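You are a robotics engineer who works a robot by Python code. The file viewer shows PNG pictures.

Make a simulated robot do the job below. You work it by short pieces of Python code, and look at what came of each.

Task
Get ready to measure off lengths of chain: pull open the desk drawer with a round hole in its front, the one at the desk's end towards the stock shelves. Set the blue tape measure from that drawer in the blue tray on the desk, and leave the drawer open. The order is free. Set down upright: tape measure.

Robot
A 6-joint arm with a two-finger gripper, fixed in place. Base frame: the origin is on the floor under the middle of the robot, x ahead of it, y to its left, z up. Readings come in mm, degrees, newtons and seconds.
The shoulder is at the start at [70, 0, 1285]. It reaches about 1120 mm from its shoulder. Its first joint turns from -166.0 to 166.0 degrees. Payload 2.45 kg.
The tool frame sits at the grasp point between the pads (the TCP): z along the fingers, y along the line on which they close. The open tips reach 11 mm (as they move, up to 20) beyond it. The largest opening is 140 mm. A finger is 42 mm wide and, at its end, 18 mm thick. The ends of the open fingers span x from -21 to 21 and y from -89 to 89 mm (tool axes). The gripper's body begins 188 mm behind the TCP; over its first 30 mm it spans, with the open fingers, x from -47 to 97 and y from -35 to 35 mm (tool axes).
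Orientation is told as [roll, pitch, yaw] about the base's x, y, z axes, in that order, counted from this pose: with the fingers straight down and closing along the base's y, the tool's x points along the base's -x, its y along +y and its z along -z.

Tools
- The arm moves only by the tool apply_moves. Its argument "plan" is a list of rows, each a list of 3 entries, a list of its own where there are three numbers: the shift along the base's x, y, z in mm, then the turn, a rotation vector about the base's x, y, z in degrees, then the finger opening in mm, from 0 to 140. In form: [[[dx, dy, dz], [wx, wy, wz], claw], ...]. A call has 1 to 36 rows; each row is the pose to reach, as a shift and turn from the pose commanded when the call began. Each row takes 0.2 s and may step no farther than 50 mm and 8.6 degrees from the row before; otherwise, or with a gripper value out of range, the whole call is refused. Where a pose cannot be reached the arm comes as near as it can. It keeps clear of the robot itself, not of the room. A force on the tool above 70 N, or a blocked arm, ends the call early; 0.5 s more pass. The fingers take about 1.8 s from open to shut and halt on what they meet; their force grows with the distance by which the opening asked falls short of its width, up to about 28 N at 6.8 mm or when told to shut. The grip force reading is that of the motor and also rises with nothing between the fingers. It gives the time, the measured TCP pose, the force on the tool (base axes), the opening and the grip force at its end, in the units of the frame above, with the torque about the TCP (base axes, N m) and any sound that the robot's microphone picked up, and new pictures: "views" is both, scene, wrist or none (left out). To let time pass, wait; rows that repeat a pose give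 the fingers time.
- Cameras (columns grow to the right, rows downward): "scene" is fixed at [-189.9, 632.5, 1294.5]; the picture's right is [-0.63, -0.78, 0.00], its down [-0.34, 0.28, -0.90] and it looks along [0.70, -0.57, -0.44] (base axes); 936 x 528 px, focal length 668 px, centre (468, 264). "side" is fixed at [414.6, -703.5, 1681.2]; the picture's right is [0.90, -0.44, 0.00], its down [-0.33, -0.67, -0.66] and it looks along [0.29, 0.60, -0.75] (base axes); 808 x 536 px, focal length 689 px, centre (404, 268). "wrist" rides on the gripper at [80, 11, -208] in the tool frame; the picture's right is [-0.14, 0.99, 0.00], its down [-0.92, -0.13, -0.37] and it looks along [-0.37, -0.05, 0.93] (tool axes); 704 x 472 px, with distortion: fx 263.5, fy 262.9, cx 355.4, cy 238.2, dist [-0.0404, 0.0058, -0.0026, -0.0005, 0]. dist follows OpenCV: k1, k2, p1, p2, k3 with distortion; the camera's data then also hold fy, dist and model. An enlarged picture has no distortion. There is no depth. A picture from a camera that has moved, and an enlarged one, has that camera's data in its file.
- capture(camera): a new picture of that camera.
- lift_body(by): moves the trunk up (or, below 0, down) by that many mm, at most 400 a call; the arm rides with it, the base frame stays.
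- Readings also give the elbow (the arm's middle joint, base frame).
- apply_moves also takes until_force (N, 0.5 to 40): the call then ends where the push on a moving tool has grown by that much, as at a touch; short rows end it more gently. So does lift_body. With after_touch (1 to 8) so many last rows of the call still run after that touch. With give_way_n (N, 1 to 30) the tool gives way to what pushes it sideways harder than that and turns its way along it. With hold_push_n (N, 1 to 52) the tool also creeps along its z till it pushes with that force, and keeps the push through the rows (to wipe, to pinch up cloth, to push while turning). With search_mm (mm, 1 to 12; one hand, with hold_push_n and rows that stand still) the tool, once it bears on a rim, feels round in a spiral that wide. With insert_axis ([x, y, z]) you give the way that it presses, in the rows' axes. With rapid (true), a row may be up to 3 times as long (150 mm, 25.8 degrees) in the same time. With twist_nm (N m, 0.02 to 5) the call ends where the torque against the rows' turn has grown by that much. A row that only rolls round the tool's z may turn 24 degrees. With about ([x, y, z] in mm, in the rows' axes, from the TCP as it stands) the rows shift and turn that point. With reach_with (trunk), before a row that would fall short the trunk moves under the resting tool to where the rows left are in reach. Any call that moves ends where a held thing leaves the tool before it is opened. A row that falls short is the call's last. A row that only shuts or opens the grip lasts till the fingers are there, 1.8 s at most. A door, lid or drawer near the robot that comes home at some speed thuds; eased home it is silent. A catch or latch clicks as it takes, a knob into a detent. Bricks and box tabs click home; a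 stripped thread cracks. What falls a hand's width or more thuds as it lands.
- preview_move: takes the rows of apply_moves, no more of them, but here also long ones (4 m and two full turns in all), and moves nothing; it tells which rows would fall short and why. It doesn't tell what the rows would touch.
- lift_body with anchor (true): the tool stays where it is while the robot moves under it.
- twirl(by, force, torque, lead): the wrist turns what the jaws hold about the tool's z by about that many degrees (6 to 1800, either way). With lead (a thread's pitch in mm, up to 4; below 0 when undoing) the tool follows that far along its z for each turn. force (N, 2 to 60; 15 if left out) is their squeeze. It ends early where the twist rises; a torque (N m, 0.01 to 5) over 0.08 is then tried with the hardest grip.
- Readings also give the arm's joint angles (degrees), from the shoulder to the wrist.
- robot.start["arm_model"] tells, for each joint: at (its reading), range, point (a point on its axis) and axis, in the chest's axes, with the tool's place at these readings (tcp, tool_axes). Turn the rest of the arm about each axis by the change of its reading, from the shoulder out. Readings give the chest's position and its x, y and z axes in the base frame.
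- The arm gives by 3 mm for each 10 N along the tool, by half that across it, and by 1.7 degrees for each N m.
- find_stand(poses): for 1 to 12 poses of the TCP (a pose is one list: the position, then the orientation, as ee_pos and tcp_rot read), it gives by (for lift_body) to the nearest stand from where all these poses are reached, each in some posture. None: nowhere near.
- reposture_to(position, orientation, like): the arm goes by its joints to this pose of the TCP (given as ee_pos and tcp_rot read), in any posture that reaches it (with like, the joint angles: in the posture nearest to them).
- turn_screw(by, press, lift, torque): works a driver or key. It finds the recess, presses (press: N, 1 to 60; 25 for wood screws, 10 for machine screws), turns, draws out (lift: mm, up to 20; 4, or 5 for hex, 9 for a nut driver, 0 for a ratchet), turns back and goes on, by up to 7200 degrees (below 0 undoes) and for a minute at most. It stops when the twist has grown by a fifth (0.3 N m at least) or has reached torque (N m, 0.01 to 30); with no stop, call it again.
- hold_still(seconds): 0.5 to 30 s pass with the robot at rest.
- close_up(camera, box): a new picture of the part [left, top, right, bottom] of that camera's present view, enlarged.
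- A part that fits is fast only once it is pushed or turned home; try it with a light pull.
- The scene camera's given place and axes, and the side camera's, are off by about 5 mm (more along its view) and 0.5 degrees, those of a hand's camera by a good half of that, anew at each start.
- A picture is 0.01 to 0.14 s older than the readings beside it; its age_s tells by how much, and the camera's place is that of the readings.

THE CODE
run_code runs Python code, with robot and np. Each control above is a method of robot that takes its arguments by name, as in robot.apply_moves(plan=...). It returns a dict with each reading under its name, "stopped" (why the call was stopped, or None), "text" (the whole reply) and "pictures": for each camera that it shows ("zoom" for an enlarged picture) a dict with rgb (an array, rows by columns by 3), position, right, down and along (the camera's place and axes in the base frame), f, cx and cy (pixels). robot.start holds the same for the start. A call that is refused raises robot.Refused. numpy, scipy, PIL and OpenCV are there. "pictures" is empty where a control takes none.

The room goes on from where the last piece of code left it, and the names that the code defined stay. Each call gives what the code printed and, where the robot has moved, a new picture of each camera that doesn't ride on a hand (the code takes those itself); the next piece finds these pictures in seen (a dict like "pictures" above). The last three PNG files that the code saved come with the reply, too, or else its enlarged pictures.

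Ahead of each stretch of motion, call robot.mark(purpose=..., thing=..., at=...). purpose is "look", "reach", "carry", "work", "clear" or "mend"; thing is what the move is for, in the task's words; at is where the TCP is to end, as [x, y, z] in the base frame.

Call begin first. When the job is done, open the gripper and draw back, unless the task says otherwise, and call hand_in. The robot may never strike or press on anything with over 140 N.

Request:
begin()

```text
The code runs in /workdir/runs/start0.
time: 0.0
ee_pos: [449.1, 365.5, 956.2]
tcp_rot: [0.0, 0.1, -0.1]
force: [0.1, 0.3, -0.9]
moment: [0.0, -0.01, 0.01]
gripper_width: 140.2
finger_force: 0.0
joint angles: [-43.9, 39.1, 0.0, 109.6, 0.0, 31.4, 43.9]
elbow: [280.1, 205.1, 1582.4]
trunk travel left (down, up): [-95.0, 135.0]
chest position: [40.8, -1.1, 1285.5]
chest axes: [[1.0, -0.0002, 0.0], [0.0002, 1.0, 0.0], [0.0, 0.0, 1.0]]
at 0 s; pictures: scene, side
```

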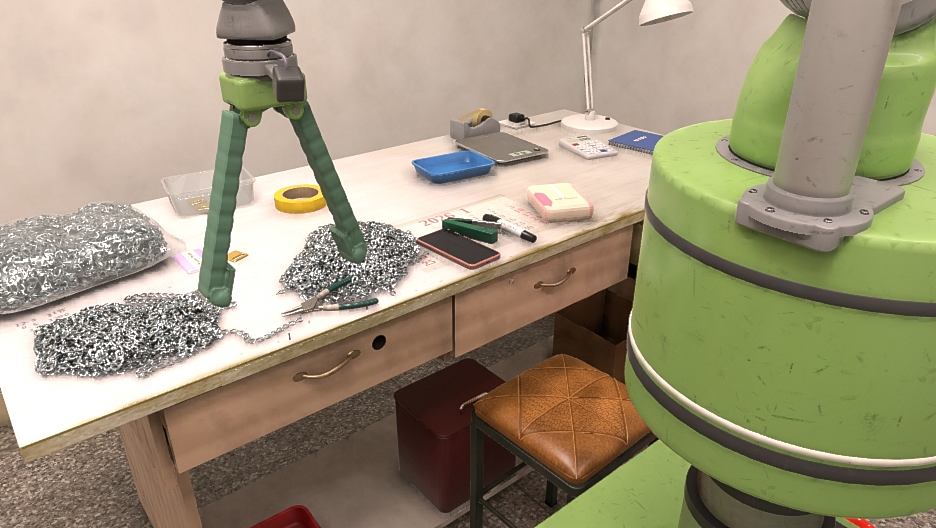

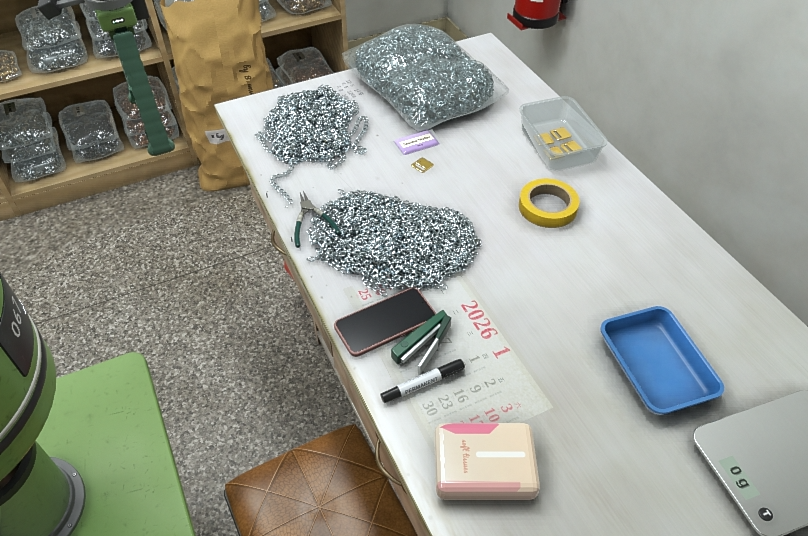

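```python
import json
from PIL import Image
print({k:v for k,v in robot.start.items() if k not in('pictures','text')})
for k,p in robot.start['pictures'].items():
    print(k,{a:b for a,b in p.items() if a!='rgb'})
w=robot.capture(camera='wrist'); print(w['text'])
pw=w['pictures']['wrist']; print({a:b for a,b in pw.items() if a!='rgb'})
Image.fromarray(pw['rgb']).save('w0.png')
z1=robot.close_up(camera='scene',box=[260,300,460,413])['pictures']['zoom']; Image.fromarray(z1['rgb']).save('z1.png')
z2=robot.close_up(camera='side',box=[220,190,370,290])['pictures']['zoom']; Image.fromarray(z2['rgb']).save('z2.png')
print({a:b for a,b in z1.items() if a!='rgb'})
```

```text
{'stopped': None, 'time': 0.0, 'ee_pos': [449.1, 365.5, 956.2], 'tcp_rot': [0.0, 0.1, -0.1], 'force': [0.1, 0.3, -0.9], 'moment': [0.0, -0.01, 0.01], 'gripper_width': 140.2, 'finger_force': 0.0, 'joint angles': [-43.9, 39.1, 0.0, 109.6, 0.0, 31.4, 43.9], 'elbow': [280.1, 205.1, 1582.4], 'trunk travel left (down, up)': [-95.0, 135.0], 'chest position': [40.8, -1.1, 1285.5], 'chest axes': [[1.0, -0.0002, 0.0], [0.0002, 1.0, 0.0], [0.0, 0.0, 1.0]], 'arm_model': {'at': [-43.94, 39.06, 0.0, 109.56, 0.0, 31.38, 43.95], 'range': [[-164.0, 164.0], [-84.0, 118.0], [0.0, 0.0], [2.0, 147.0], [-164.0, 164.0], [-115.0, 115.0], [-172.0, 172.0]], 'point': [[30.0, 0.0, -175.0], [30.0, 0.0, 0.0], [86.6, 54.6, 96.9], [241.1, 203.5, 297.8], [311.8, 271.6, 213.7], [409.8, 365.9, -9.2], [409.8, 365.9, -79.2]], 'axis': [[0.0, 0.0, -1.0], [-0.6939, 0.7201, 0.0], [0.0, 0.0, 0.0], [-0.6939, 0.7201, 0.0], [0.375, 0.3613, -0.8537], [-0.6939, 0.7201, 0.0], [0.0, 0.0, -1.0]], 'slides': [False, False, False, False, False, False, False], 'tcp': [409.8, 365.9, -329.2], 'tool_axes': [[-1.0, 0.0001, 0.0], [0.0001, 1.0, 0.0], [0.0, 0.0, -1.0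]]}}
scene {'position': array([-189.9,  632.5, 1294.5]), 'right': array([-0.631 , -0.7758,  0.    ]), 'down': array([-0.3415,  0.2778, -0.8979]), 'along': array([ 0.6966, -0.5666, -0.4402]), 'f': 668.3, 'cx': 468.0, 'cy': 264.0, 'age_s': 0.126}
wrist {'position': array([ 369.9,  377.8, 1164. ]), 'right': array([ 1.382e-01,  9.904e-01, -4.000e-04]), 'down': array([ 0.9202, -0.1283,  0.3699]), 'along': array([ 0.3663, -0.0515, -0.9291]), 'f': 263.5, 'cx': 355.4, 'cy': 238.2, 'fy': 262.9, 'dist': array([-0.0404,  0.0058, -0.0026, -0.0005,  0.    ]), 'model': 'radial', 'age_s': 0.105}
side {'position': array([ 414.6, -703.5, 1681.2]), 'right': array([ 0.8993, -0.4373,  0.    ]), 'down': array([-0.3269, -0.6723, -0.6642]), 'along': array([ 0.2904,  0.5974, -0.7475]), 'f': 689.4, 'cx': 404.0, 'cy': 268.0, 'age_s': 0.12}
taken
{'position': array([ 369.9,  377.8, 1164. ]), 'right': array([ 1.382e-01,  9.904e-01, -4.000e-04]), 'down': array([ 0.9202, -0.1283,  0.3699]), 'along': array([ 0.3663, -0.0515, -0.9291]), 'f': 263.5, 'cx': 355.4, 'cy': 238.2, 'fy': 262.9, 'dist': array([-0.0404,  0.0058, -0.0026, -0.0005,  0.    ]), 'model': 'radial', 'age_s': 0.105}
{'position': array([-189.9,  632.5, 1294.5]), 'right': array([-0.631 , -0.7758,  0.    ]), 'down': array([-0.3415,  0.2778, -0.8979]), 'along': array([ 0.6966, -0.5666, -0.4402]), 'f': 3122.9, 'cx': 972.6, 'cy': -168.2, 'age_s': 0.126}
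at 0 s; pictures: w0.png, z1.png, z2.png
```

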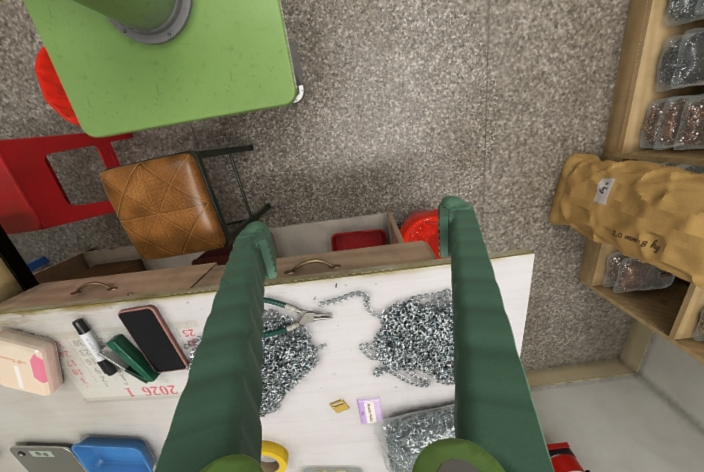

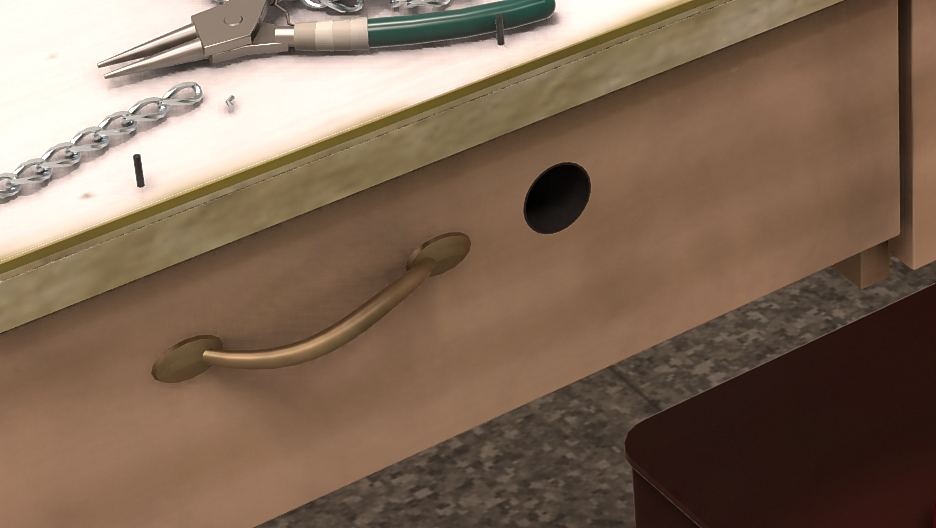

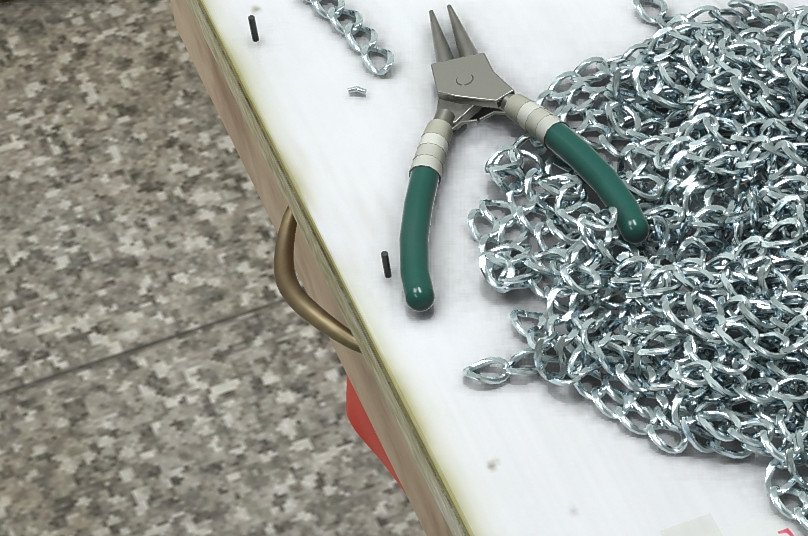

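```python
import cv2
from scipy.spatial.transform import Rotation as Rot
def ray(p,u,v):
    if p.get('dist') is not None:
        K=np.array([[p['f'],0,p['cx']],[0,p.get('fy',p['f']),p['cy']],[0,0,1.]])
        x,y=cv2.undistortPoints(np.array([[[u,v]]],float),K,np.array(p['dist'],float))[0,0]
    else:
        x=(u-p['cx'])/p['f'];y=(v-p['cy'])/p.get('fy',p['f'])
    d=np.array(p['along'])+x*np.array(p['right'])+y*np.array(p['down'])
    return np.array(p['position'],float),d/np.linalg.norm(d)
def tri(*obs):
    A=np.zeros((3,3));b=np.zeros(3);R=[ray(*o) for o in obs]
    for o,d in R:
        M=np.eye(3)-np.outer(d,d);A+=M;b+=M@o
    X=np.linalg.solve(A,b)
    return X.round(1),[round(float(np.linalg.norm(np.cross(X-o,d))),1) for o,d in R]
def onz(p,u,v,z):
    o,d=ray(p,u,v);return (o+d*(z-o[2])/d[2]).round(1)
def proj(p,X):
    r=np.array(X,float)-p['position'];z=r@p['along']
    x,y=r@p['right']/z,r@p['down']/z
    if p.get('dist') is not None:
        k1,k2,p1,p2,k3=p['dist'];r2=x*x+y*y;g=1+k1*r2+k2*r2*r2+k3*r2**3
        x,y=x*g+2*p1*x*y+p2*(r2+2*x*x),y*g+p1*(r2+2*y*y)+2*p2*x*y
    return np.array([p['cx']+p['f']*x,p['cy']+p.get('fy',p['f'])*y]).round(1)
def zoom(cam,box,name):
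    z=robot.close_up(camera=cam,box=box)['pictures']['zoom'];Image.fromarray(z['rgb']).save(name);return z
S=robot.start['pictures']['scene'];D=robot.start['pictures']['side']
z3=zoom('wrist',[255,240,375,320],'z3.png')
z4=zoom('scene',[400,130,520,198],'z4.png')
z5=zoom('side',[570,295,760,421],'z5.png')
print({a:b for a,b in z3.items() if a!='rgb'})
```

```text
{'position': array([ 369.9,  377.8, 1164. ]), 'right': array([ 1.382e-01,  9.904e-01, -4.000e-04]), 'down': array([ 0.9202, -0.1283,  0.3699]), 'along': array([ 0.3663, -0.0515, -0.9291]), 'f': 1530.9, 'cx': 589.3, 'cy': -9.9, 'age_s': 0.105}
at 0 s; pictures: z3.png, z4.png, z5.png
```

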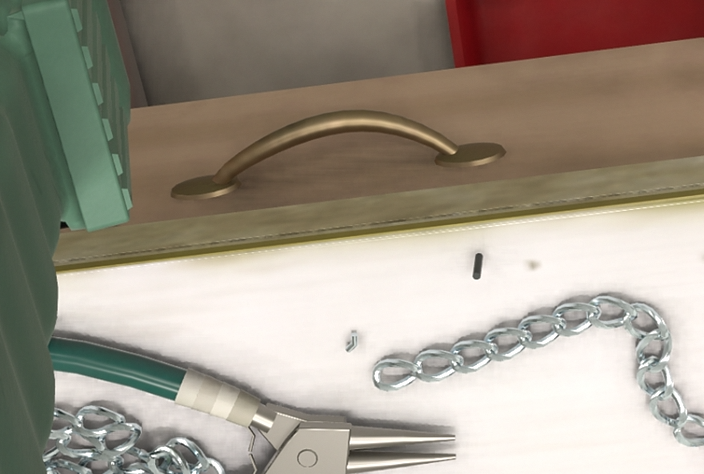

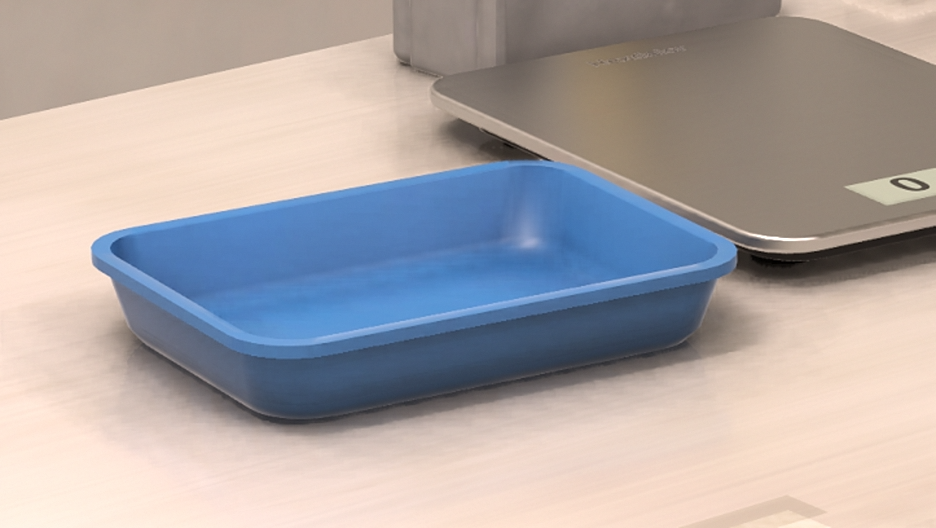

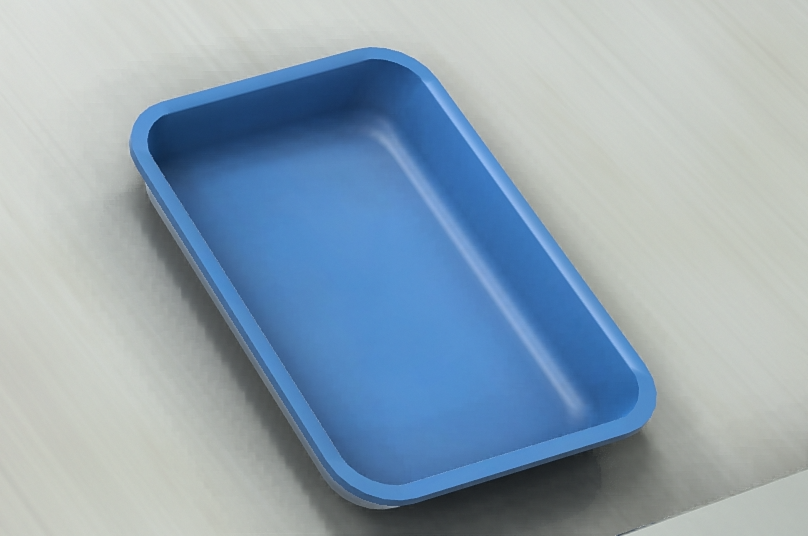

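```python
print('pin base',tri((z1,141,186),(z2,255,41),(z3,477,256)))
print('pin top',tri((z1,138,156),(z2,252,16),(z3,477,277)))
print('plier tip1',tri((z1,106,76),(z2,432,11),(z3,455,437)))
print('plier tip2',tri((z1,99,65),(z2,449,6),(z3,455,456)))
print('rose +y',tri((z1,187,358),(z3,471,154)))
print('rose -y',tri((z1,439,254),(z3,204,187)))
print('handle mid',tri((z1,322,345),(z3,337,121)))
print('handle mid3',tri((z1,322,345),(z3,337,121),(z2,287,279)))
print('desk corner',tri((S,20,447),(D,215,105),(pw,534,253)))
print('tray corners')
for a,b in [((240,349),(140,113)),((97,245),(405,50)),((545,161),(652,413)),((733,255),(362,497))]:
    print(tri((z4,*a),(z5,*b)))
for p,u,v in [(z1,0,263),(z1,670,0),(z3,60,272),(z3,700,198),(z2,204,0),(z2,472,534),(D,430,535),(S,640,210),(pw,0,315)]:
    print(onz(p,u,v,760))
```

```text
pin base (array([610.2, 311.5, 766.2]), [3.4, 1.1, 2.8])
pin top (array([610.6, 311.8, 777.3]), [2.6, 0.9, 2.6])
plier tip1 (array([672.4, 293.9, 770.2]), [3.4, 1.0, 3.1])
plier tip2 (array([678.9, 293. , 771. ]), [3.5, 1.1, 3.1])
rose +y (array([605.9, 306.3, 703.6]), [2.2, 2.2])
rose -y (array([604.3, 214.9, 706. ]), [2.1, 2.1])
handle mid (array([589.9, 264.9, 699.7]), [4.2, 4.2])
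handle mid3 (array([594.7, 262.3, 693.7]), [4.8, 4.4, 1.0])
desk corner (array([600.5, 655. , 764.6]), [1.2, 2.2, 3.3])
tray corners
(array([1002.8, -233.6,  796.2]), [7.2, 7.2])
(array([1110.4, -255.6,  798.4]), [5.9, 5.9])
(array([1083.8, -418.8,  799.2]), [9.2, 9.2])
(array([ 970.5, -401.3,  799.2]), [8.5, 8.5])
[611.6 361.  760. ]
[619.  111.2 760. ]
[598.9 181.8 760. ]
[600.3 379.  760. ]
[601.7 346.4 760. ]
[599.9  60.7 760. ]
[ 595.9 -409.6  760. ]
[ 626.9 -514.2  760. ]
[ 598.8 -375.4  760. ]
at 0 s; pictures: none, as the robot has not moved
```

```python
z6=zoom('scene',[170,200,390,324],'z6.png')
z7=zoom('side',[60,0,300,160],'z7.png')
for z in (700,705,710):
    print(z,onz(z3,337,121,z),onz(z3,471,154,z),onz(z3,204,187,z),'|',onz(z1,322,345,z),onz(z1,187,358,z),onz(z1,439,254,z),'|',onz(z2,287,279,z))
R0=np.diag([-1.,1,-1])
def Rof(rpy): return Rot.from_euler('xyz',rpy,degrees=True).as_matrix()@R0
def rpyof(R): return Rot.from_matrix(R@R0.T).as_euler('xyz',degrees=True)
for pit in (-90,-80,-70,-60,-45):
    print(pit,Rof([0,pit,0]).round(2).T.tolist())
def Rgrip(th,sgn,yaw=0):
    t=np.radians(th);z=np.array([np.cos(t),0,-np.sin(t)]);y=sgn*np.array([np.sin(t),0,np.cos(t)]);x=np.cross(y,z)
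    return Rot.from_euler('z',yaw,degrees=True).as_matrix()@np.c_[x,y,z]
for sgn in (1,-1):
  for th in (0,15,30,45):
    r=rpyof(Rgrip(th,sgn)).round(1).tolist()
    out=[]
    for x in (580,430,380,330,280):
        f=robot.find_stand(poses=[[x,261,703]+r]);out.append(f['text'])
    print(sgn,th,Rgrip(th,sgn)[:,0].round(1),r,out)
```

```text
700 [588.2 261.1 700. ] [606.8 303.8 700. ] [606.7 210.8 700. ] | [590.9 269.1 700. ] [611.9 306.2 700. ] [612.8 212.8 700. ] | [593.9 254.9 700. ]
705 [585.8 262.4 705. ] [604.3 304.6 705. ] [604.2 212.6 705. ] | [584.3 272.1 705. ] [605.2 309.  705. ] [606.  216.3 705. ] | [593. 250. 705.]
710 [583.5 263.6 710. ] [601.7 305.4 710. ] [601.6 214.4 710. ] | [577.8 275.2 710. ] [598.5 311.7 710. ] [599.3 219.8 710. ] | [592.1 245.1 710. ]
-90 [[-0.0, 0.0, -1.0], [0.0, 1.0, 0.0], [1.0, 0.0, -0.0]]
-80 [[-0.17, 0.0, -0.98], [0.0, 1.0, 0.0], [0.98, 0.0, -0.17]]
-70 [[-0.34, 0.0, -0.94], [0.0, 1.0, 0.0], [0.94, 0.0, -0.34]]
-60 [[-0.5, 0.0, -0.87], [0.0, 1.0, 0.0], [0.87, 0.0, -0.5]]
-45 [[-0.71, 0.0, -0.71], [0.0, 1.0, 0.0], [0.71, 0.0, -0.71]]
1 0 [0. 1. 0.] [90.0, 0.0, -90.0] ['by: 0.0', 'by: 0.0', 'by: None', 'by: None', 'by: None']
1 15 [0. 1. 0.] [75.0, 0.0, -90.0] ['by: 0.0', 'by: 0.0', 'by: None', 'by: None', 'by: None']
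1 30 [0. 1. 0.] [60.0, 0.0, -90.0] ['by: 0.0', 'by: 0.0', 'by: 0.0', 'by: None', 'by: None']
1 45 [0. 1. 0.] [45.0, 0.0, -90.0] ['by: 0.0', 'by: 0.0', 'by: 0.0', 'by: 0.0', 'by: None']
-1 0 [ 0. -1.  0.] [-90.0, 0.0, 90.0] ['by: 0.0', 'by: 0.0', 'by: None', 'by: None', 'by: None']
-1 15 [ 0. -1.  0.] [-75.0, 0.0, 90.0] ['by: 0.0', 'by: 0.0', 'by: None', 'by: None', 'by: None']
-1 30 [ 0. -1.  0.] [-60.0, 0.0, 90.0] ['by: 0.0', 'by: 0.0', 'by: 0.0', 'by: None', 'by: None']
-1 45 [ 0. -1.  0.] [-45.0, 0.0, 90.0] ['by: 0.0', 'by: 0.0', 'by: 0.0', 'by: 0.0', 'by: None']
at 0 s; pictures: scene, side, z6.png, z7.png
```

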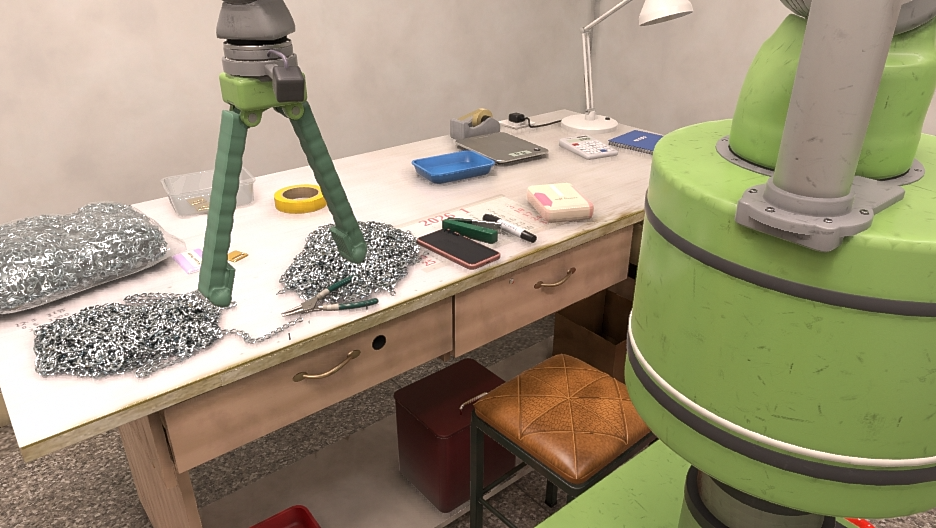

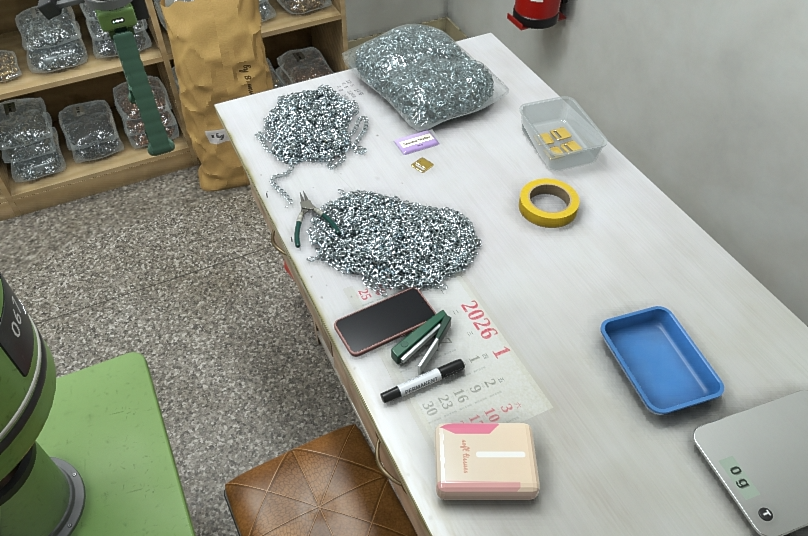

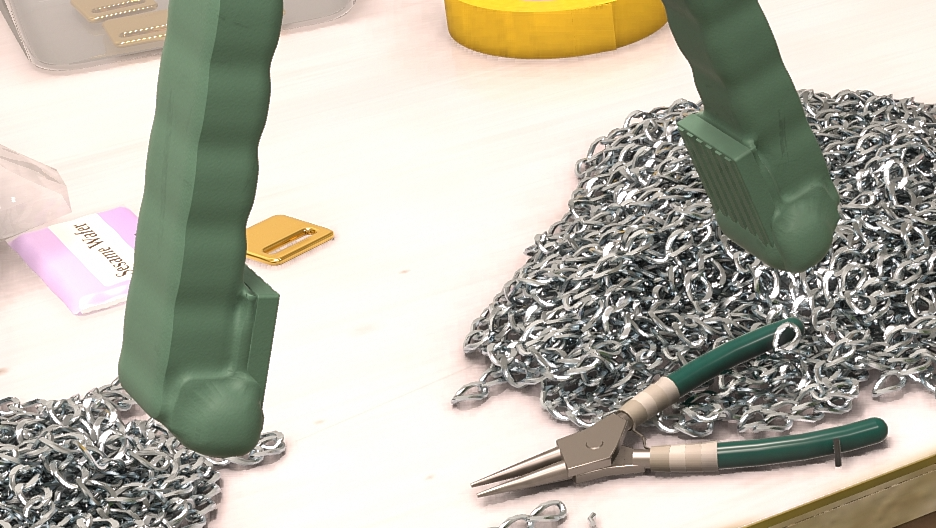

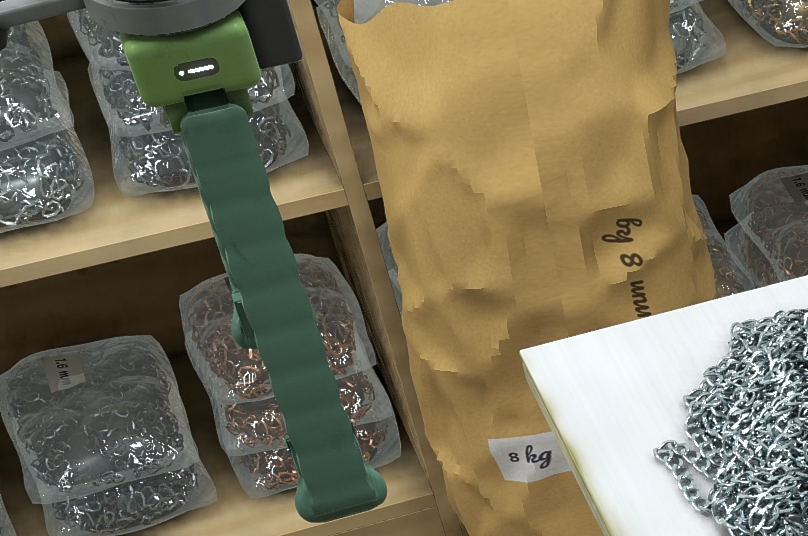

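```python
from scipy.optimize import least_squares
def adj(p,c):
    R=Rot.from_rotvec(c[3:],degrees=True).as_matrix();q=dict(p)
    q['position']=np.array(p['position'])+c[:3]
    for k in('right','down','along'):q[k]=R@np.array(p[k])
    return q
feats={'pinb':[(0,z1,141,186),(1,z2,255,41),(2,z3,477,256)],
'pint':[(0,z1,138,156),(1,z2,252,16),(2,z3,477,277)],
'pin2b':[(0,z1,501,44),(1,z2,388,277)],
'pin2t':[(0,z1,499,16),(1,z2,384,252)],
'bit':[(0,z1,231,103),(1,z2,357,91),(2,z3,352,341)],
'spot':[(0,z1,87,196),(1,z2,256,7),(2,z3,533,265)],
't1':[(0,z1,106,76),(1,z2,432,11),(2,z3,455,437)],
't2':[(0,z1,99,65),(1,z2,449,6),(2,z3,455,456)],
'r+':[(0,z1,187,358),(2,z3,471,154)],'r-':[(0,z1,439,254),(2,z3,204,187)],
'corner':[(0,S,20,447),(1,z7,521,351),(2,pw,534,253)],
'tag':[(0,z6,290,237),(1,D,422,165),(2,pw,339.5,406)],
'wafer':[(1,D,417,142),(2,pw,369.5,411)],
'tray':[(0,z4,414,243),(1,z5,388,257)],
'roll':[(0,S,299.5,192.5),(1,D,549.5,197.5)]}
names=list(feats)
X0=np.array([tri(*[o[1:] for o in feats[n]])[0] for n in names])
def res(v):
    C=v[:18].reshape(3,6);X=v[18:].reshape(-1,3);r=[]
    for n,x in zip(names,X):
        for c,p,u,w_ in feats[n]:
            o,d=ray(adj(p,C[c]),u,w_);e=np.cross(x-o,d)/np.linalg.norm(x-o)
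            s=max(1.0/p['f'],0.0006)*(3 if n=='tray' else 1)
            r+=list(e/s)
    r+=list((C/np.array([[5,5,5,.4,.4,.4]]*2+[[2.5,2.5,2.5,.25,.25,.25]])).ravel())
    return np.array(r)
sol=least_squares(res,np.r_[np.zeros(18),X0.ravel()]);C=sol.x[:18].reshape(3,6);print(C.round(2),sol.cost)
for n,x in zip(names,sol.x[18:].reshape(-1,3)):print(n,x.round(1))
for z in (695,700,705):
    print(z,onz(adj(z3,C[2]),337,121,z),onz(adj(z1,C[0]),325,344,z),onz(adj(z2,C[1]),287,279,z))
print('drawer corners',[ (lambda o,d:(o+d*(607-o[0])/d[0]).round(0))(*ray(adj(S,C[0]),u,v)) for u,v in[(163,410),(178,473),(452,349),(452,297)]])
for th,yaw in ((15,0),(25,0),(30,0),(35,0),(15,-10),(25,-10),(15,-20),(25,-20),(5,-20)):
    r=rpyof(Rgrip(th,1,yaw)).round(1).tolist();last=None
    for x in range(440,240,-20):
        f=robot.find_stand(poses=[[580,261,703]+r,[x,261,703]+r])
        if 'None' in f['text']:break
        last=(x,f['text'])
    print(th,yaw,last)
```

```text
[[-3.21 -0.19  2.66  0.17  0.28 -0.22]
 [ 1.27  1.72 -0.61 -0.23 -0.21  0.27]
 [ 0.48 -0.38 -0.51  0.   -0.1  -0.12]] 5.959878081742379
pinb [610.5 309.  762.3]
pint [610.9 309.5 773.4]
pin2b [614.2 175.9 762.4]
pin2t [614.  176.2 773.7]
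bit [634.1 265.9 764.3]
spot [615.8 325.3 762.7]
t1 [672.3 291.6 766.8]
t2 [678.8 290.6 767.7]
r+ [611.8 301.7 692.4]
r- [611.5 207.4 692.7]
corner [600.5 653.9 761.2]
tag [922.8 259.9 767.5]
wafer [945.7 328.2 771.3]
tray [1038.4 -331.4  797.8]
roll [1088.7   49.8  791.3]
695 [591.6 259.  695. ] [586.9 264.8 695. ] [594.5 254.8 695. ]
700 [589.2 260.3 700. ] [580.4 267.9 700. ] [593.6 249.9 700. ]
705 [586.9 261.6 705. ] [573.9 271.  705. ] [592.7 245.1 705. ]
drawer corners [array([607., 497., 731.]), array([607., 498., 622.]), array([607.,  13., 623.]), array([607.,  12., 730.])]
15 0 (400, 'by: 100.0')
25 0 (400, 'by: 0.0')
30 0 (380, 'by: 0.0')
35 0 (360, 'by: 0.0')
15 -10 (400, 'by: 100.0')
25 -10 (400, 'by: 0.0')
15 -20 (400, 'by: 0.0')
25 -20 (380, 'by: 0.0')
5 -20 (420, 'by: 0.0')
at 0 s; pictures: scene, side
```

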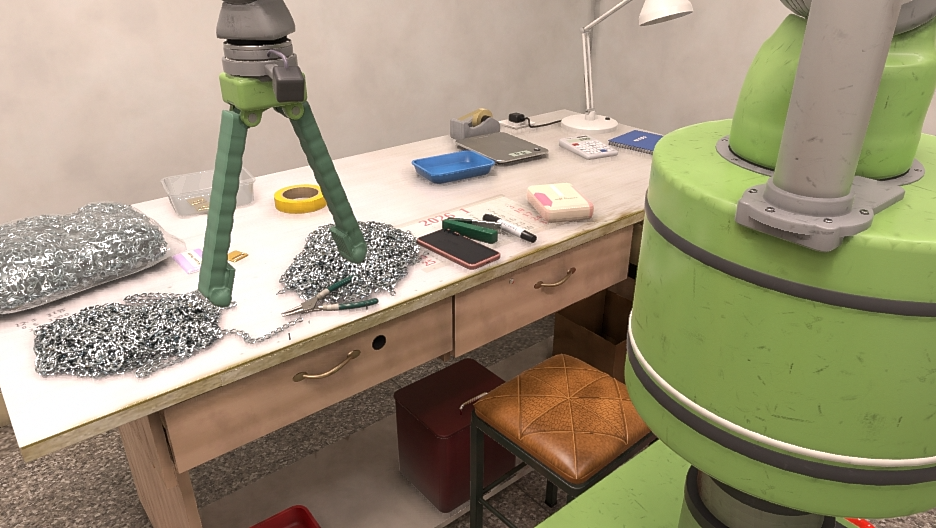

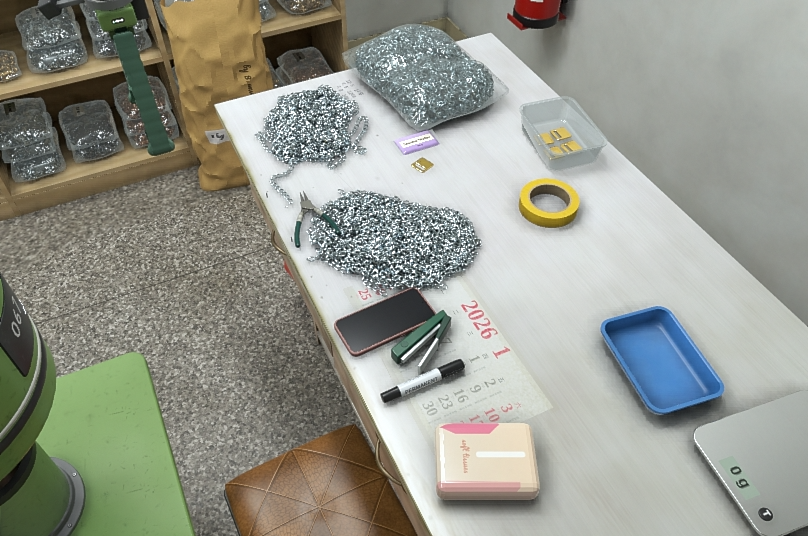

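```python
am=robot.start['arm_model'];chest=np.array(robot.start['chest position'])
def fk(q):
    T=np.eye(4);pts=[]
    for i in range(7):
        a=np.array(am['axis'][i]);p=np.array(am['point'][i]);pts.append(T[:3,:3]@p+T[:3,3]+chest)
        if np.linalg.norm(a)<.5:continue
        R=Rot.from_rotvec(a/np.linalg.norm(a)*(q[i]-am['at'][i]),degrees=True).as_matrix()
        M=np.eye(4);M[:3,:3]=R;M[:3,3]=p-R@p;T=T@M
    return T[:3,:3]@am['tcp']+T[:3,3]+chest,T[:3,:3]@np.array(am['tool_axes']).T,pts
def ik(p,R,q0):
    def f(q):
        a,b,_=fk(q);return np.r_[a-p,Rot.from_matrix(b@R.T).as_rotvec(degrees=True)*5,(q-q0)*.001]
    return least_squares(f,q0).x
cur_p=np.array(robot.start['ee_pos']);cur_R=Rof(robot.start['tcp_rot']);cur_g=140.
def row(p,R,g): return [(np.array(p)-cur_p).round(2).tolist(),Rot.from_matrix(R@cur_R.T).as_rotvec(degrees=True).round(3).tolist(),float(g)]
H=np.array([593,255,691.])
for sgn in (1,-1):
    R=Rgrip(25,sgn);pre=H-R[:,2]*70
    q=np.array(am['at']);rv=Rot.from_matrix(R@cur_R.T).as_rotvec()
    for s in np.linspace(0,1,11):
        q=ik(cur_p+(pre-cur_p)*s,Rot.from_rotvec(rv*s).as_matrix()@cur_R,q)
        if round(s*10)%2==0:print(sgn,round(s,1),q.round(0))
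    for x in (585,500,400,350):
        q=ik(np.array([x,255,695.]),R,q);print(x,q.round(0),fk(q)[2][5].round(0))
    G=H-R[:,2]*9
    print(robot.preview_move(plan=[row(pre,R,25),row(G,R,25)]+[row(G-[d,0,0],R,0) for d in(100,160,180,200,220,240)])['text'])
    print(robot.preview_move(plan=[row(pre,R,25),row(G,R,25)]+[row(G-[d,0,0],Rgrip(t,sgn),0) for d,t in((100,25),(180,28),(220,35),(250,42),(280,50),(300,55))])['text'])
z8=zoom('scene',[300,205,410,267],'z8.png');z9=zoom('wrist',[215,205,320,285],'z9.png');z10=zoom('wrist',[400,185,520,265],'z10.png')
```

```text
1 0.0 [-44.  39.  -0. 110.   0.  31.  44.]
1 0.2 [-42.  40.   0. 123. -28.   2.  86.]
1 0.4 [-42.  49.   0. 132.  13. -29.  62.]
1 0.6 [-45.  64.   0. 133.  20. -57.  78.]
1 0.8 [-51.  79.   0. 125.  33. -73.  95.]
1 1.0 [-57.  93.   0. 109.  51. -78. 109.]
585 [-49.  95.   0. 102.  45. -76. 103.] [295. 255. 830.]
500 [-61.  97.   0. 107.  55. -78. 111.] [210. 255. 830.]
400 [-81.  98.   0. 110.  70. -72. 120.] [110. 255. 830.]
350 [-92.  98.   0. 110.  79. -67. 121.] [ 60. 255. 830.]
would fall short: row 1, 2, 3, 4, 5, 6, 7, 8 (row 1: the arm can't take that pose from this posture; short by 216.0 mm and 84.0 degrees; no clear posture reaches the last pose from here; it does with the tool turned by [0.0, 15.0, 0.0] degrees about the base axes; with reach_with the robot looks for a place from which the rows are in reach)
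would fall short: row 1, 2, 3, 4, 5, 6, 7, 8 (row 1: the arm can't take that pose from this posture; short by 216.0 mm and 84.0 degrees; another posture of the arm reaches the last pose; with reach_with the robot looks for a place from which the rows are in reach)
-1 0.0 [-44.  39.  -0. 110.   0.  31.  44.]
-1 0.2 [-50.  45.  -0. 111. -33.  27.  63.]
-1 0.4 [-55.  52.  -0. 114. -71.  30.  90.]
-1 0.6 [ -59.   63.   -0.  116. -100.   41.  108.]
-1 0.8 [ -60.   77.    0.  115. -117.   59.  113.]
-1 1.0 [ -57.   93.    0.  109. -129.   78.  109.]
585 [ -49.   95.    0.  102. -135.   76.  103.] [295. 255. 830.]
500 [ -61.   97.    0.  107. -125.   78.  111.] [210. 255. 830.]
400 [ -81.   98.    0.  110. -110.   72.  120.] [110. 255. 830.]
350 [ -92.   98.    0.  111. -101.   67.  121.] [ 60. 255. 830.]
would fall short: row 7, 8 (row 7: the arm would meet the robot's body; short by 19.0 mm and 0.0 degrees; no clear posture reaches the last pose from here; it does with the tool turned by [0.0, 15.0, 0.0] degrees about the base axes; with reach_with the robot looks for a place from which the rows are in reach)
every row is in reach
at 0 s; pictures: scene, side, z8.png, z9.png, z10.png
```

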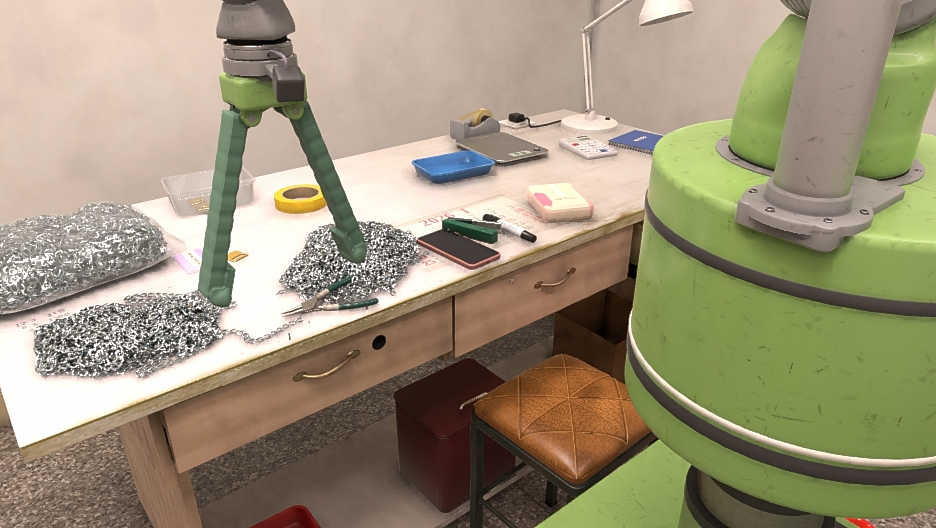

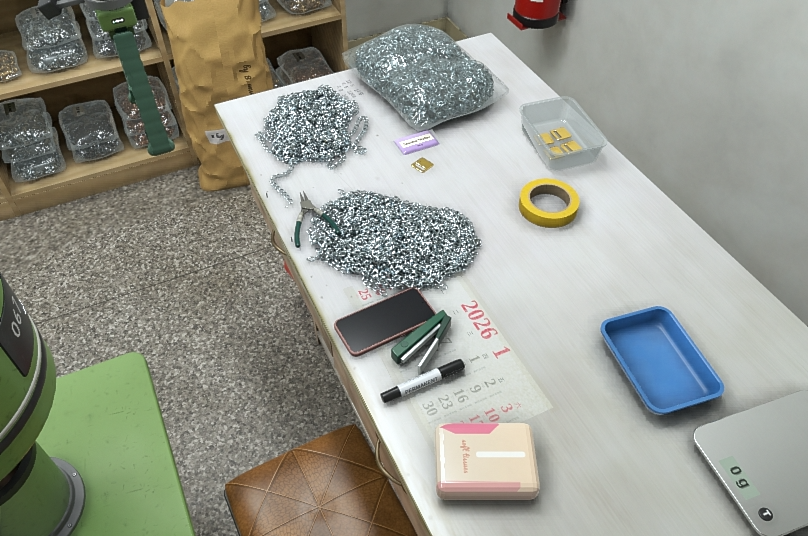

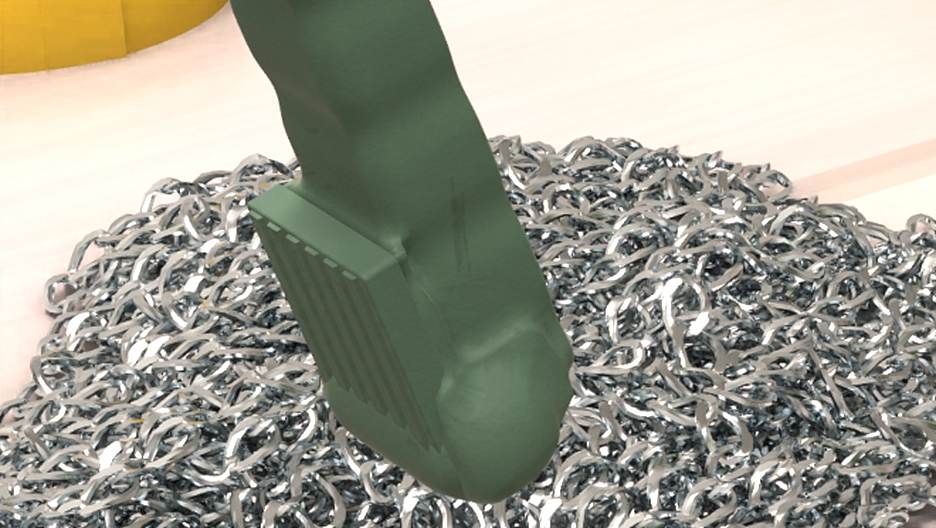

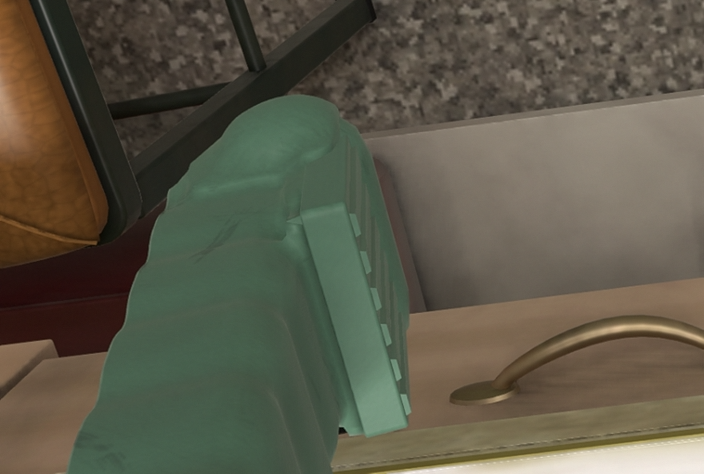

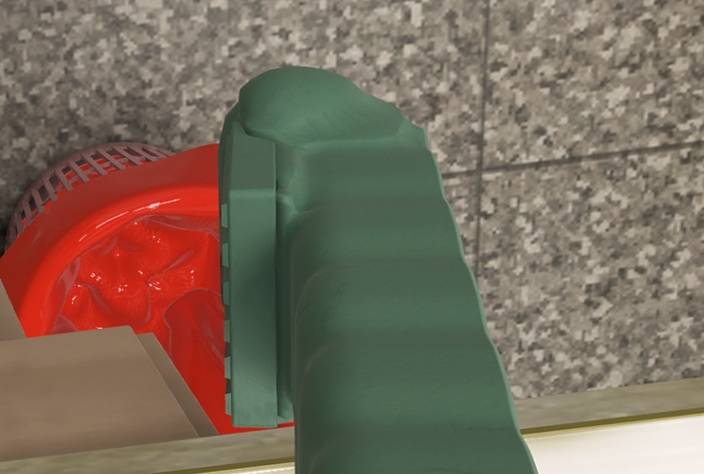

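```python
from scipy.interpolate import PchipInterpolator
from scipy.spatial.transform import Slerp
def path(wps,v=35.,w=7.,ease=True):
    P=np.array([cur_p]+[np.array(a[0],float) for a in wps]);Rs=Rot.from_matrix([cur_R]+[a[1] for a in wps]);Gs=np.array([cur_g]+[a[2] for a in wps],float)
    seg=[max(np.linalg.norm(P[i+1]-P[i])/v,np.degrees((Rs[i+1]*Rs[i].inv()).magnitude())/w,1e-3) for i in range(len(wps))]
    t=np.r_[0,np.cumsum(seg)];pi=PchipInterpolator(t,P);sl=Slerp(t,Rs)
    n=int(np.ceil(t[-1]))+(2 if ease else 0)
    while True:
        ww=np.ones(n)
        if ease and n>=4: ww[0]=ww[-1]=.35;ww[1]=ww[-2]=.7
        ts=np.clip(np.cumsum(ww)/ww.sum()*t[-1],0,t[-1]);pp=pi(np.r_[0,ts]);rr=sl(np.r_[0,ts])
        if np.linalg.norm(np.diff(pp,axis=0),axis=1).max()<48 and np.degrees((rr[1:]*rr[:-1].inv()).magnitude()).max()<8.2:break
        n+=1
    return [row(pi(s),sl(s).as_matrix(),round(float(np.interp(s,t,Gs)),1)) for s in ts]
def run(plan,**k):
    global cur_p,cur_R,cur_g
    r=robot.apply_moves(plan=plan,**k);print(len(plan),'rows;',r['text'])
    if r['stopped']:
        cur_p=np.array(r['ee_pos']);cur_R=Rof(r['tcp_rot'])
    else:
        cur_p=cur_p+plan[-1][0];cur_R=Rot.from_rotvec(plan[-1][1],degrees=True).as_matrix()@cur_R
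    cur_g=plan[-1][2]
    return r
Rh=Rgrip(25,-1);pre=H-Rh[:,2]*55
pl=path([(pre,Rh,26)]);print(len(pl),robot.preview_move(plan=pl)['text'])
robot.mark(purpose='reach',thing='handle of the desk drawer with a round hole',at=(H-Rh[:,2]*9).round(0).tolist())
r=run(pl,views='wrist');pw1=r['pictures']['wrist'];Image.fromarray(pw1['rgb']).save('w1.png')
c=proj(pw1,H);print(c)
za=zoom('wrist',[int(c[0]-90),int(c[1]-60),int(c[0]+90),int(c[1]+60)],'za.png')
zb=zoom('scene',[240,280,460,404],'zb.png')
```

```text
18 every row is in reach
18 rows; time: 4.0
ee_pos: [542.2, 255.7, 714.5]
tcp_rot: [-65.2, 0.0, 90.1]
force: [0.2, 0.5, -0.5]
moment: [0.01, 0.02, 0.01]
gripper_width: 26.0
finger_force: 0.1
joint angles: [-54.4, 93.3, 0.0, 107.7, -131.1, 78.3, 107.2]
elbow: [310.8, 337.8, 1220.7]
joints allow a turn about the tool's z of: [60.0, -280.0]
trunk travel left (down, up): [-95.0, 135.0]
chest position: [40.8, -1.1, 1285.5]
chest axes: [[1.0, 0.0, 0.0], [0.0, 1.0, 0.0], [0.0, 0.0, 1.0]]
[354.5 215.3]
at 4 s; pictures: scene, side, w1.png, za.png, zb.png
```

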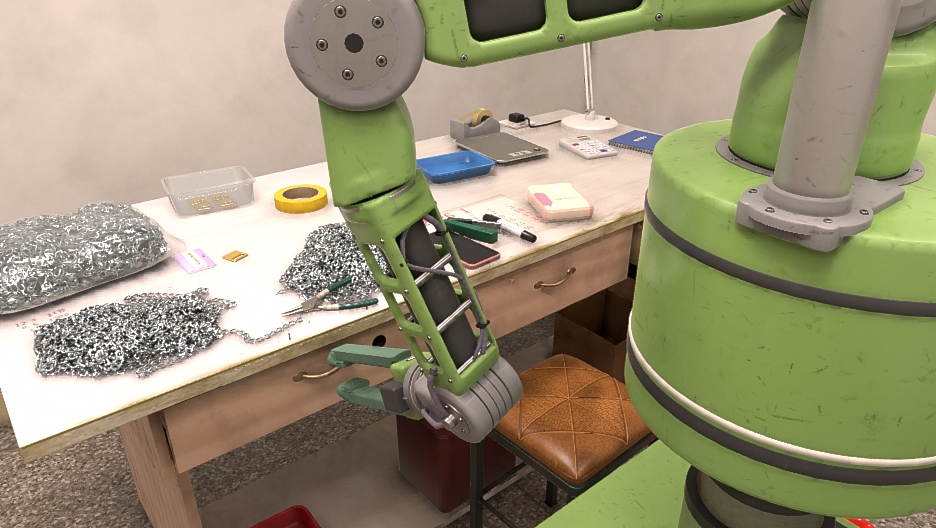

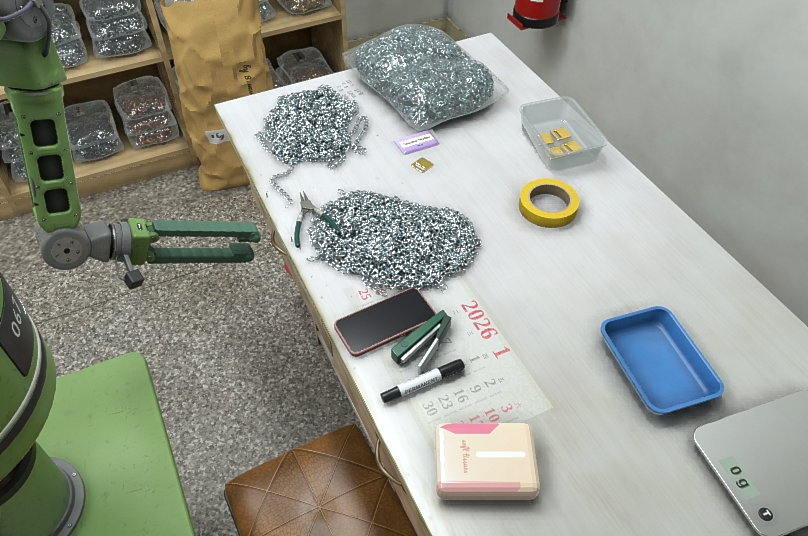

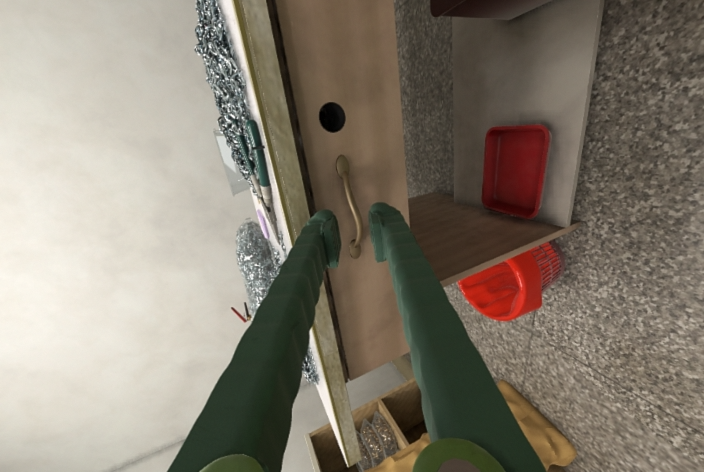

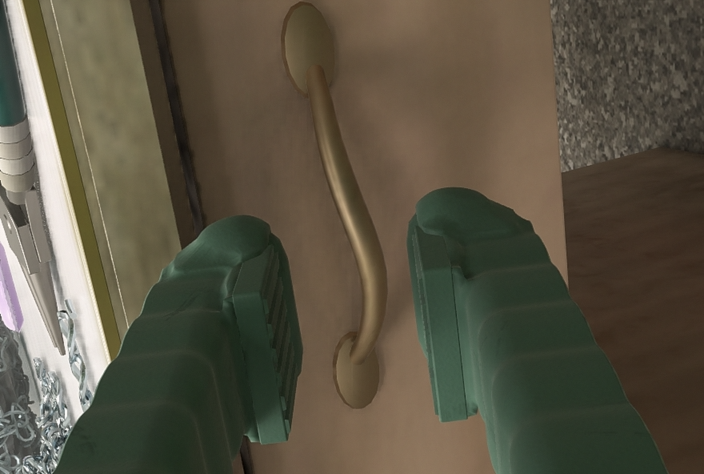

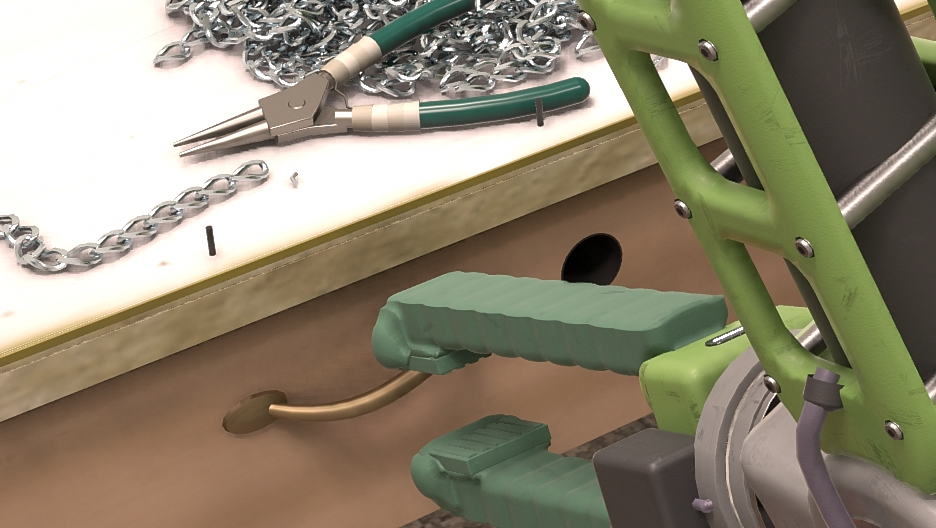

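```python
print(tri((z3,471,154),(za,356,370)),tri((z3,204,187),(za,309,50)))
print(tri((z3,471,154),(za,356,370),(adj(z1,C[0]),187,358)),tri((z3,204,187),(za,309,50),(adj(z1,C[0]),439,254)))
for uv in [(345,190),(353,210),(361,230),(368,250)]:
    print(uv,tri((z3,337,121),(za,*uv)),tri((adj(z3,C[2]),337,121),(za,*uv)))
# joint fit with one mount error for the wrist camera
def adjw(p,c):
    B=np.c_[p['right'],p['down'],p['along']];return adj(p,np.r_[B@c[:3],B@c[3:]])
feats['r+'].append((2,za,356,370));feats['r-'].append((2,za,309,50))
feats['hole']=[(0,z1,557.5,198),(2,pw1,332,117)]
feats['t1'].append((2,za,62,354))
names=list(feats);X0=np.array([tri(*[o[1:] for o in feats[n]])[0] for n in names])
def res(v):
    C=v[:18].reshape(3,6);X=v[18:].reshape(-1,3);r=[]
    for n,x in zip(names,X):
        for c,p,u,w_ in feats[n]:
            o,d=ray((adjw if c==2 else adj)(p,C[c]),u,w_);e=np.cross(x-o,d)/np.linalg.norm(x-o)
            s=max(1.0/p['f'],0.0006 if c<2 else .002)*(3 if n=='tray' else 1)
            r+=list(e/s)
    r+=list((C/np.array([[5,5,5,.4,.4,.4]]*2+[[2.5,2.5,2.5,.25,.25,.25]])).ravel())
    return np.array(r)
sol=least_squares(res,np.r_[np.zeros(18),X0.ravel()]);C=sol.x[:18].reshape(3,6);print(C.round(2),sol.cost)
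for n,x in zip(names,sol.x[18:].reshape(-1,3)):print(n,x.round(1))
for uv in [(345,190),(353,210),(361,230),(368,250)]:
    print(uv,tri((adjw(z3,C[2]),337,121),(adjw(za,C[2]),*uv)))
```

```text
(array([612.8, 302. , 688.3]), [0.0, 0.0]) (array([612.7, 206.7, 688. ]), [0.2, 0.2])
(array([612.6, 301.6, 689.7]), [0.7, 1.2, 1.8]) (array([612.9, 206.7, 689.2]), [0.6, 1.4, 1.9])
(345, 190) (array([599.6, 250.3, 684.7]), [7.4, 7.4]) (array([600.4, 250. , 684.6]), [6.9, 6.9])
(353, 210) (array([597.8, 253.1, 685.4]), [4.7, 4.7]) (array([598.6, 252.8, 685.4]), [4.1, 4.1])
(361, 230) (array([595.8, 255.9, 686.3]), [1.9, 1.9]) (array([596.5, 255.6, 686.3]), [1.3, 1.3])
(368, 250) (array([593.5, 258.7, 687.6]), [0.8, 0.8]) (array([594.2, 258.4, 687.6]), [1.4, 1.4])
[[-4.26 -0.8   2.28  0.23  0.31 -0.25]
 [ 0.6   1.03 -0.94 -0.23 -0.13  0.25]
 [-0.91 -0.61  1.43 -0.03 -0.04  0.1 ]] 6.2314872652373925
pinb [609.  309.  761.1]
pint [609.3 309.  772.3]
pin2b [612.6 175.6 761.1]
pin2t [612.5 175.9 772.4]
bit [632.9 265.5 763.1]
spot [614.3 325.  761.5]
t1 [670.7 291.2 765.8]
t2 [677.4 290.3 766.4]
r+ [611.8 300.7 689.8]
r- [611.7 206.5 689.5]
corner [599.1 653.4 760.2]
tag [921.4 259.5 766. ]
wafer [944.4 327.8 769.6]
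tray [1037.2 -332.1  795.7]
roll [1087.4   49.2  789.5]
hole [612.7 158.1 692.2]
(345, 190) (array([598.2, 249.5, 686.2]), [7.6, 7.6])
(353, 210) (array([596.4, 252.3, 686.9]), [4.9, 4.9])
(361, 230) (array([594.4, 255.1, 687.8]), [2.1, 2.1])
(368, 250) (array([592.2, 257.8, 689.1]), [0.5, 0.5])
at 4 s; pictures: none, as the robot has not moved
```

```python
H=np.array([593,254,689.]);G=H-Rh[:,2]*8
r=run(path([(G,Rh,18)],v=10),until_force=6)
r=run([row(cur_p,cur_R,0)]*2,views='wrist')
c=proj(r['pictures']['wrist'],H)
za2=zoom('wrist',[int(c[0]-90),int(c[1]-60),int(c[0]+90),int(c[1]+60)],'za.png')
zb=zoom('scene',[260,310,420,400],'zb.png')
zc=zoom('side',[220,190,370,290],'zc.png')
```

```text
7 rows; time: 6.5
ee_pos: [587.3, 256.2, 692.8]
tcp_rot: [-65.2, 0.1, 89.9]
force: [0.1, 0.3, -0.1]
moment: [0.02, 0.02, 0.01]
gripper_width: 18.0
finger_force: 0.1
joint angles: [-48.6, 95.3, 0.0, 101.1, -135.4, 76.6, 102.5]
elbow: [341.7, 309.6, 1208.2]
joints allow a turn about the tool's z of: [70.0, -270.0]
trunk travel left (down, up): [-95.0, 135.0]
chest position: [40.8, -1.2, 1285.5]
chest axes: [[1.0, 0.0, 0.0], [0.0, 1.0, 0.0001], [0.0, -0.0001, 1.0]]
2 rows; time: 7.4
ee_pos: [586.6, 257.1, 692.8]
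tcp_rot: [-64.7, 0.8, 90.4]
force: [0.0, -1.3, 0.0]
mean force: [-0.11, 0.1, -0.28]
moment: [-0.42, 0.06, 0.18]
gripper_width: 11.3
finger_force: 27.8
joint angles: [-48.4, 95.1, 0.0, 101.3, -135.9, 76.2, 101.6]
elbow: [346.3, 309.4, 1206.8]
joints allow a turn about the tool's z of: [70.0, -270.0]
trunk travel left (down, up): [-95.0, 135.0]
chest position: [40.8, -1.0, 1285.5]
chest axes: [[1.0, 0.0, 0.0], [0.0, 1.0, 0.0], [0.0, 0.0, 1.0]]
at 7 s; pictures: scene, side, za.png, zb.png, zc.png
```

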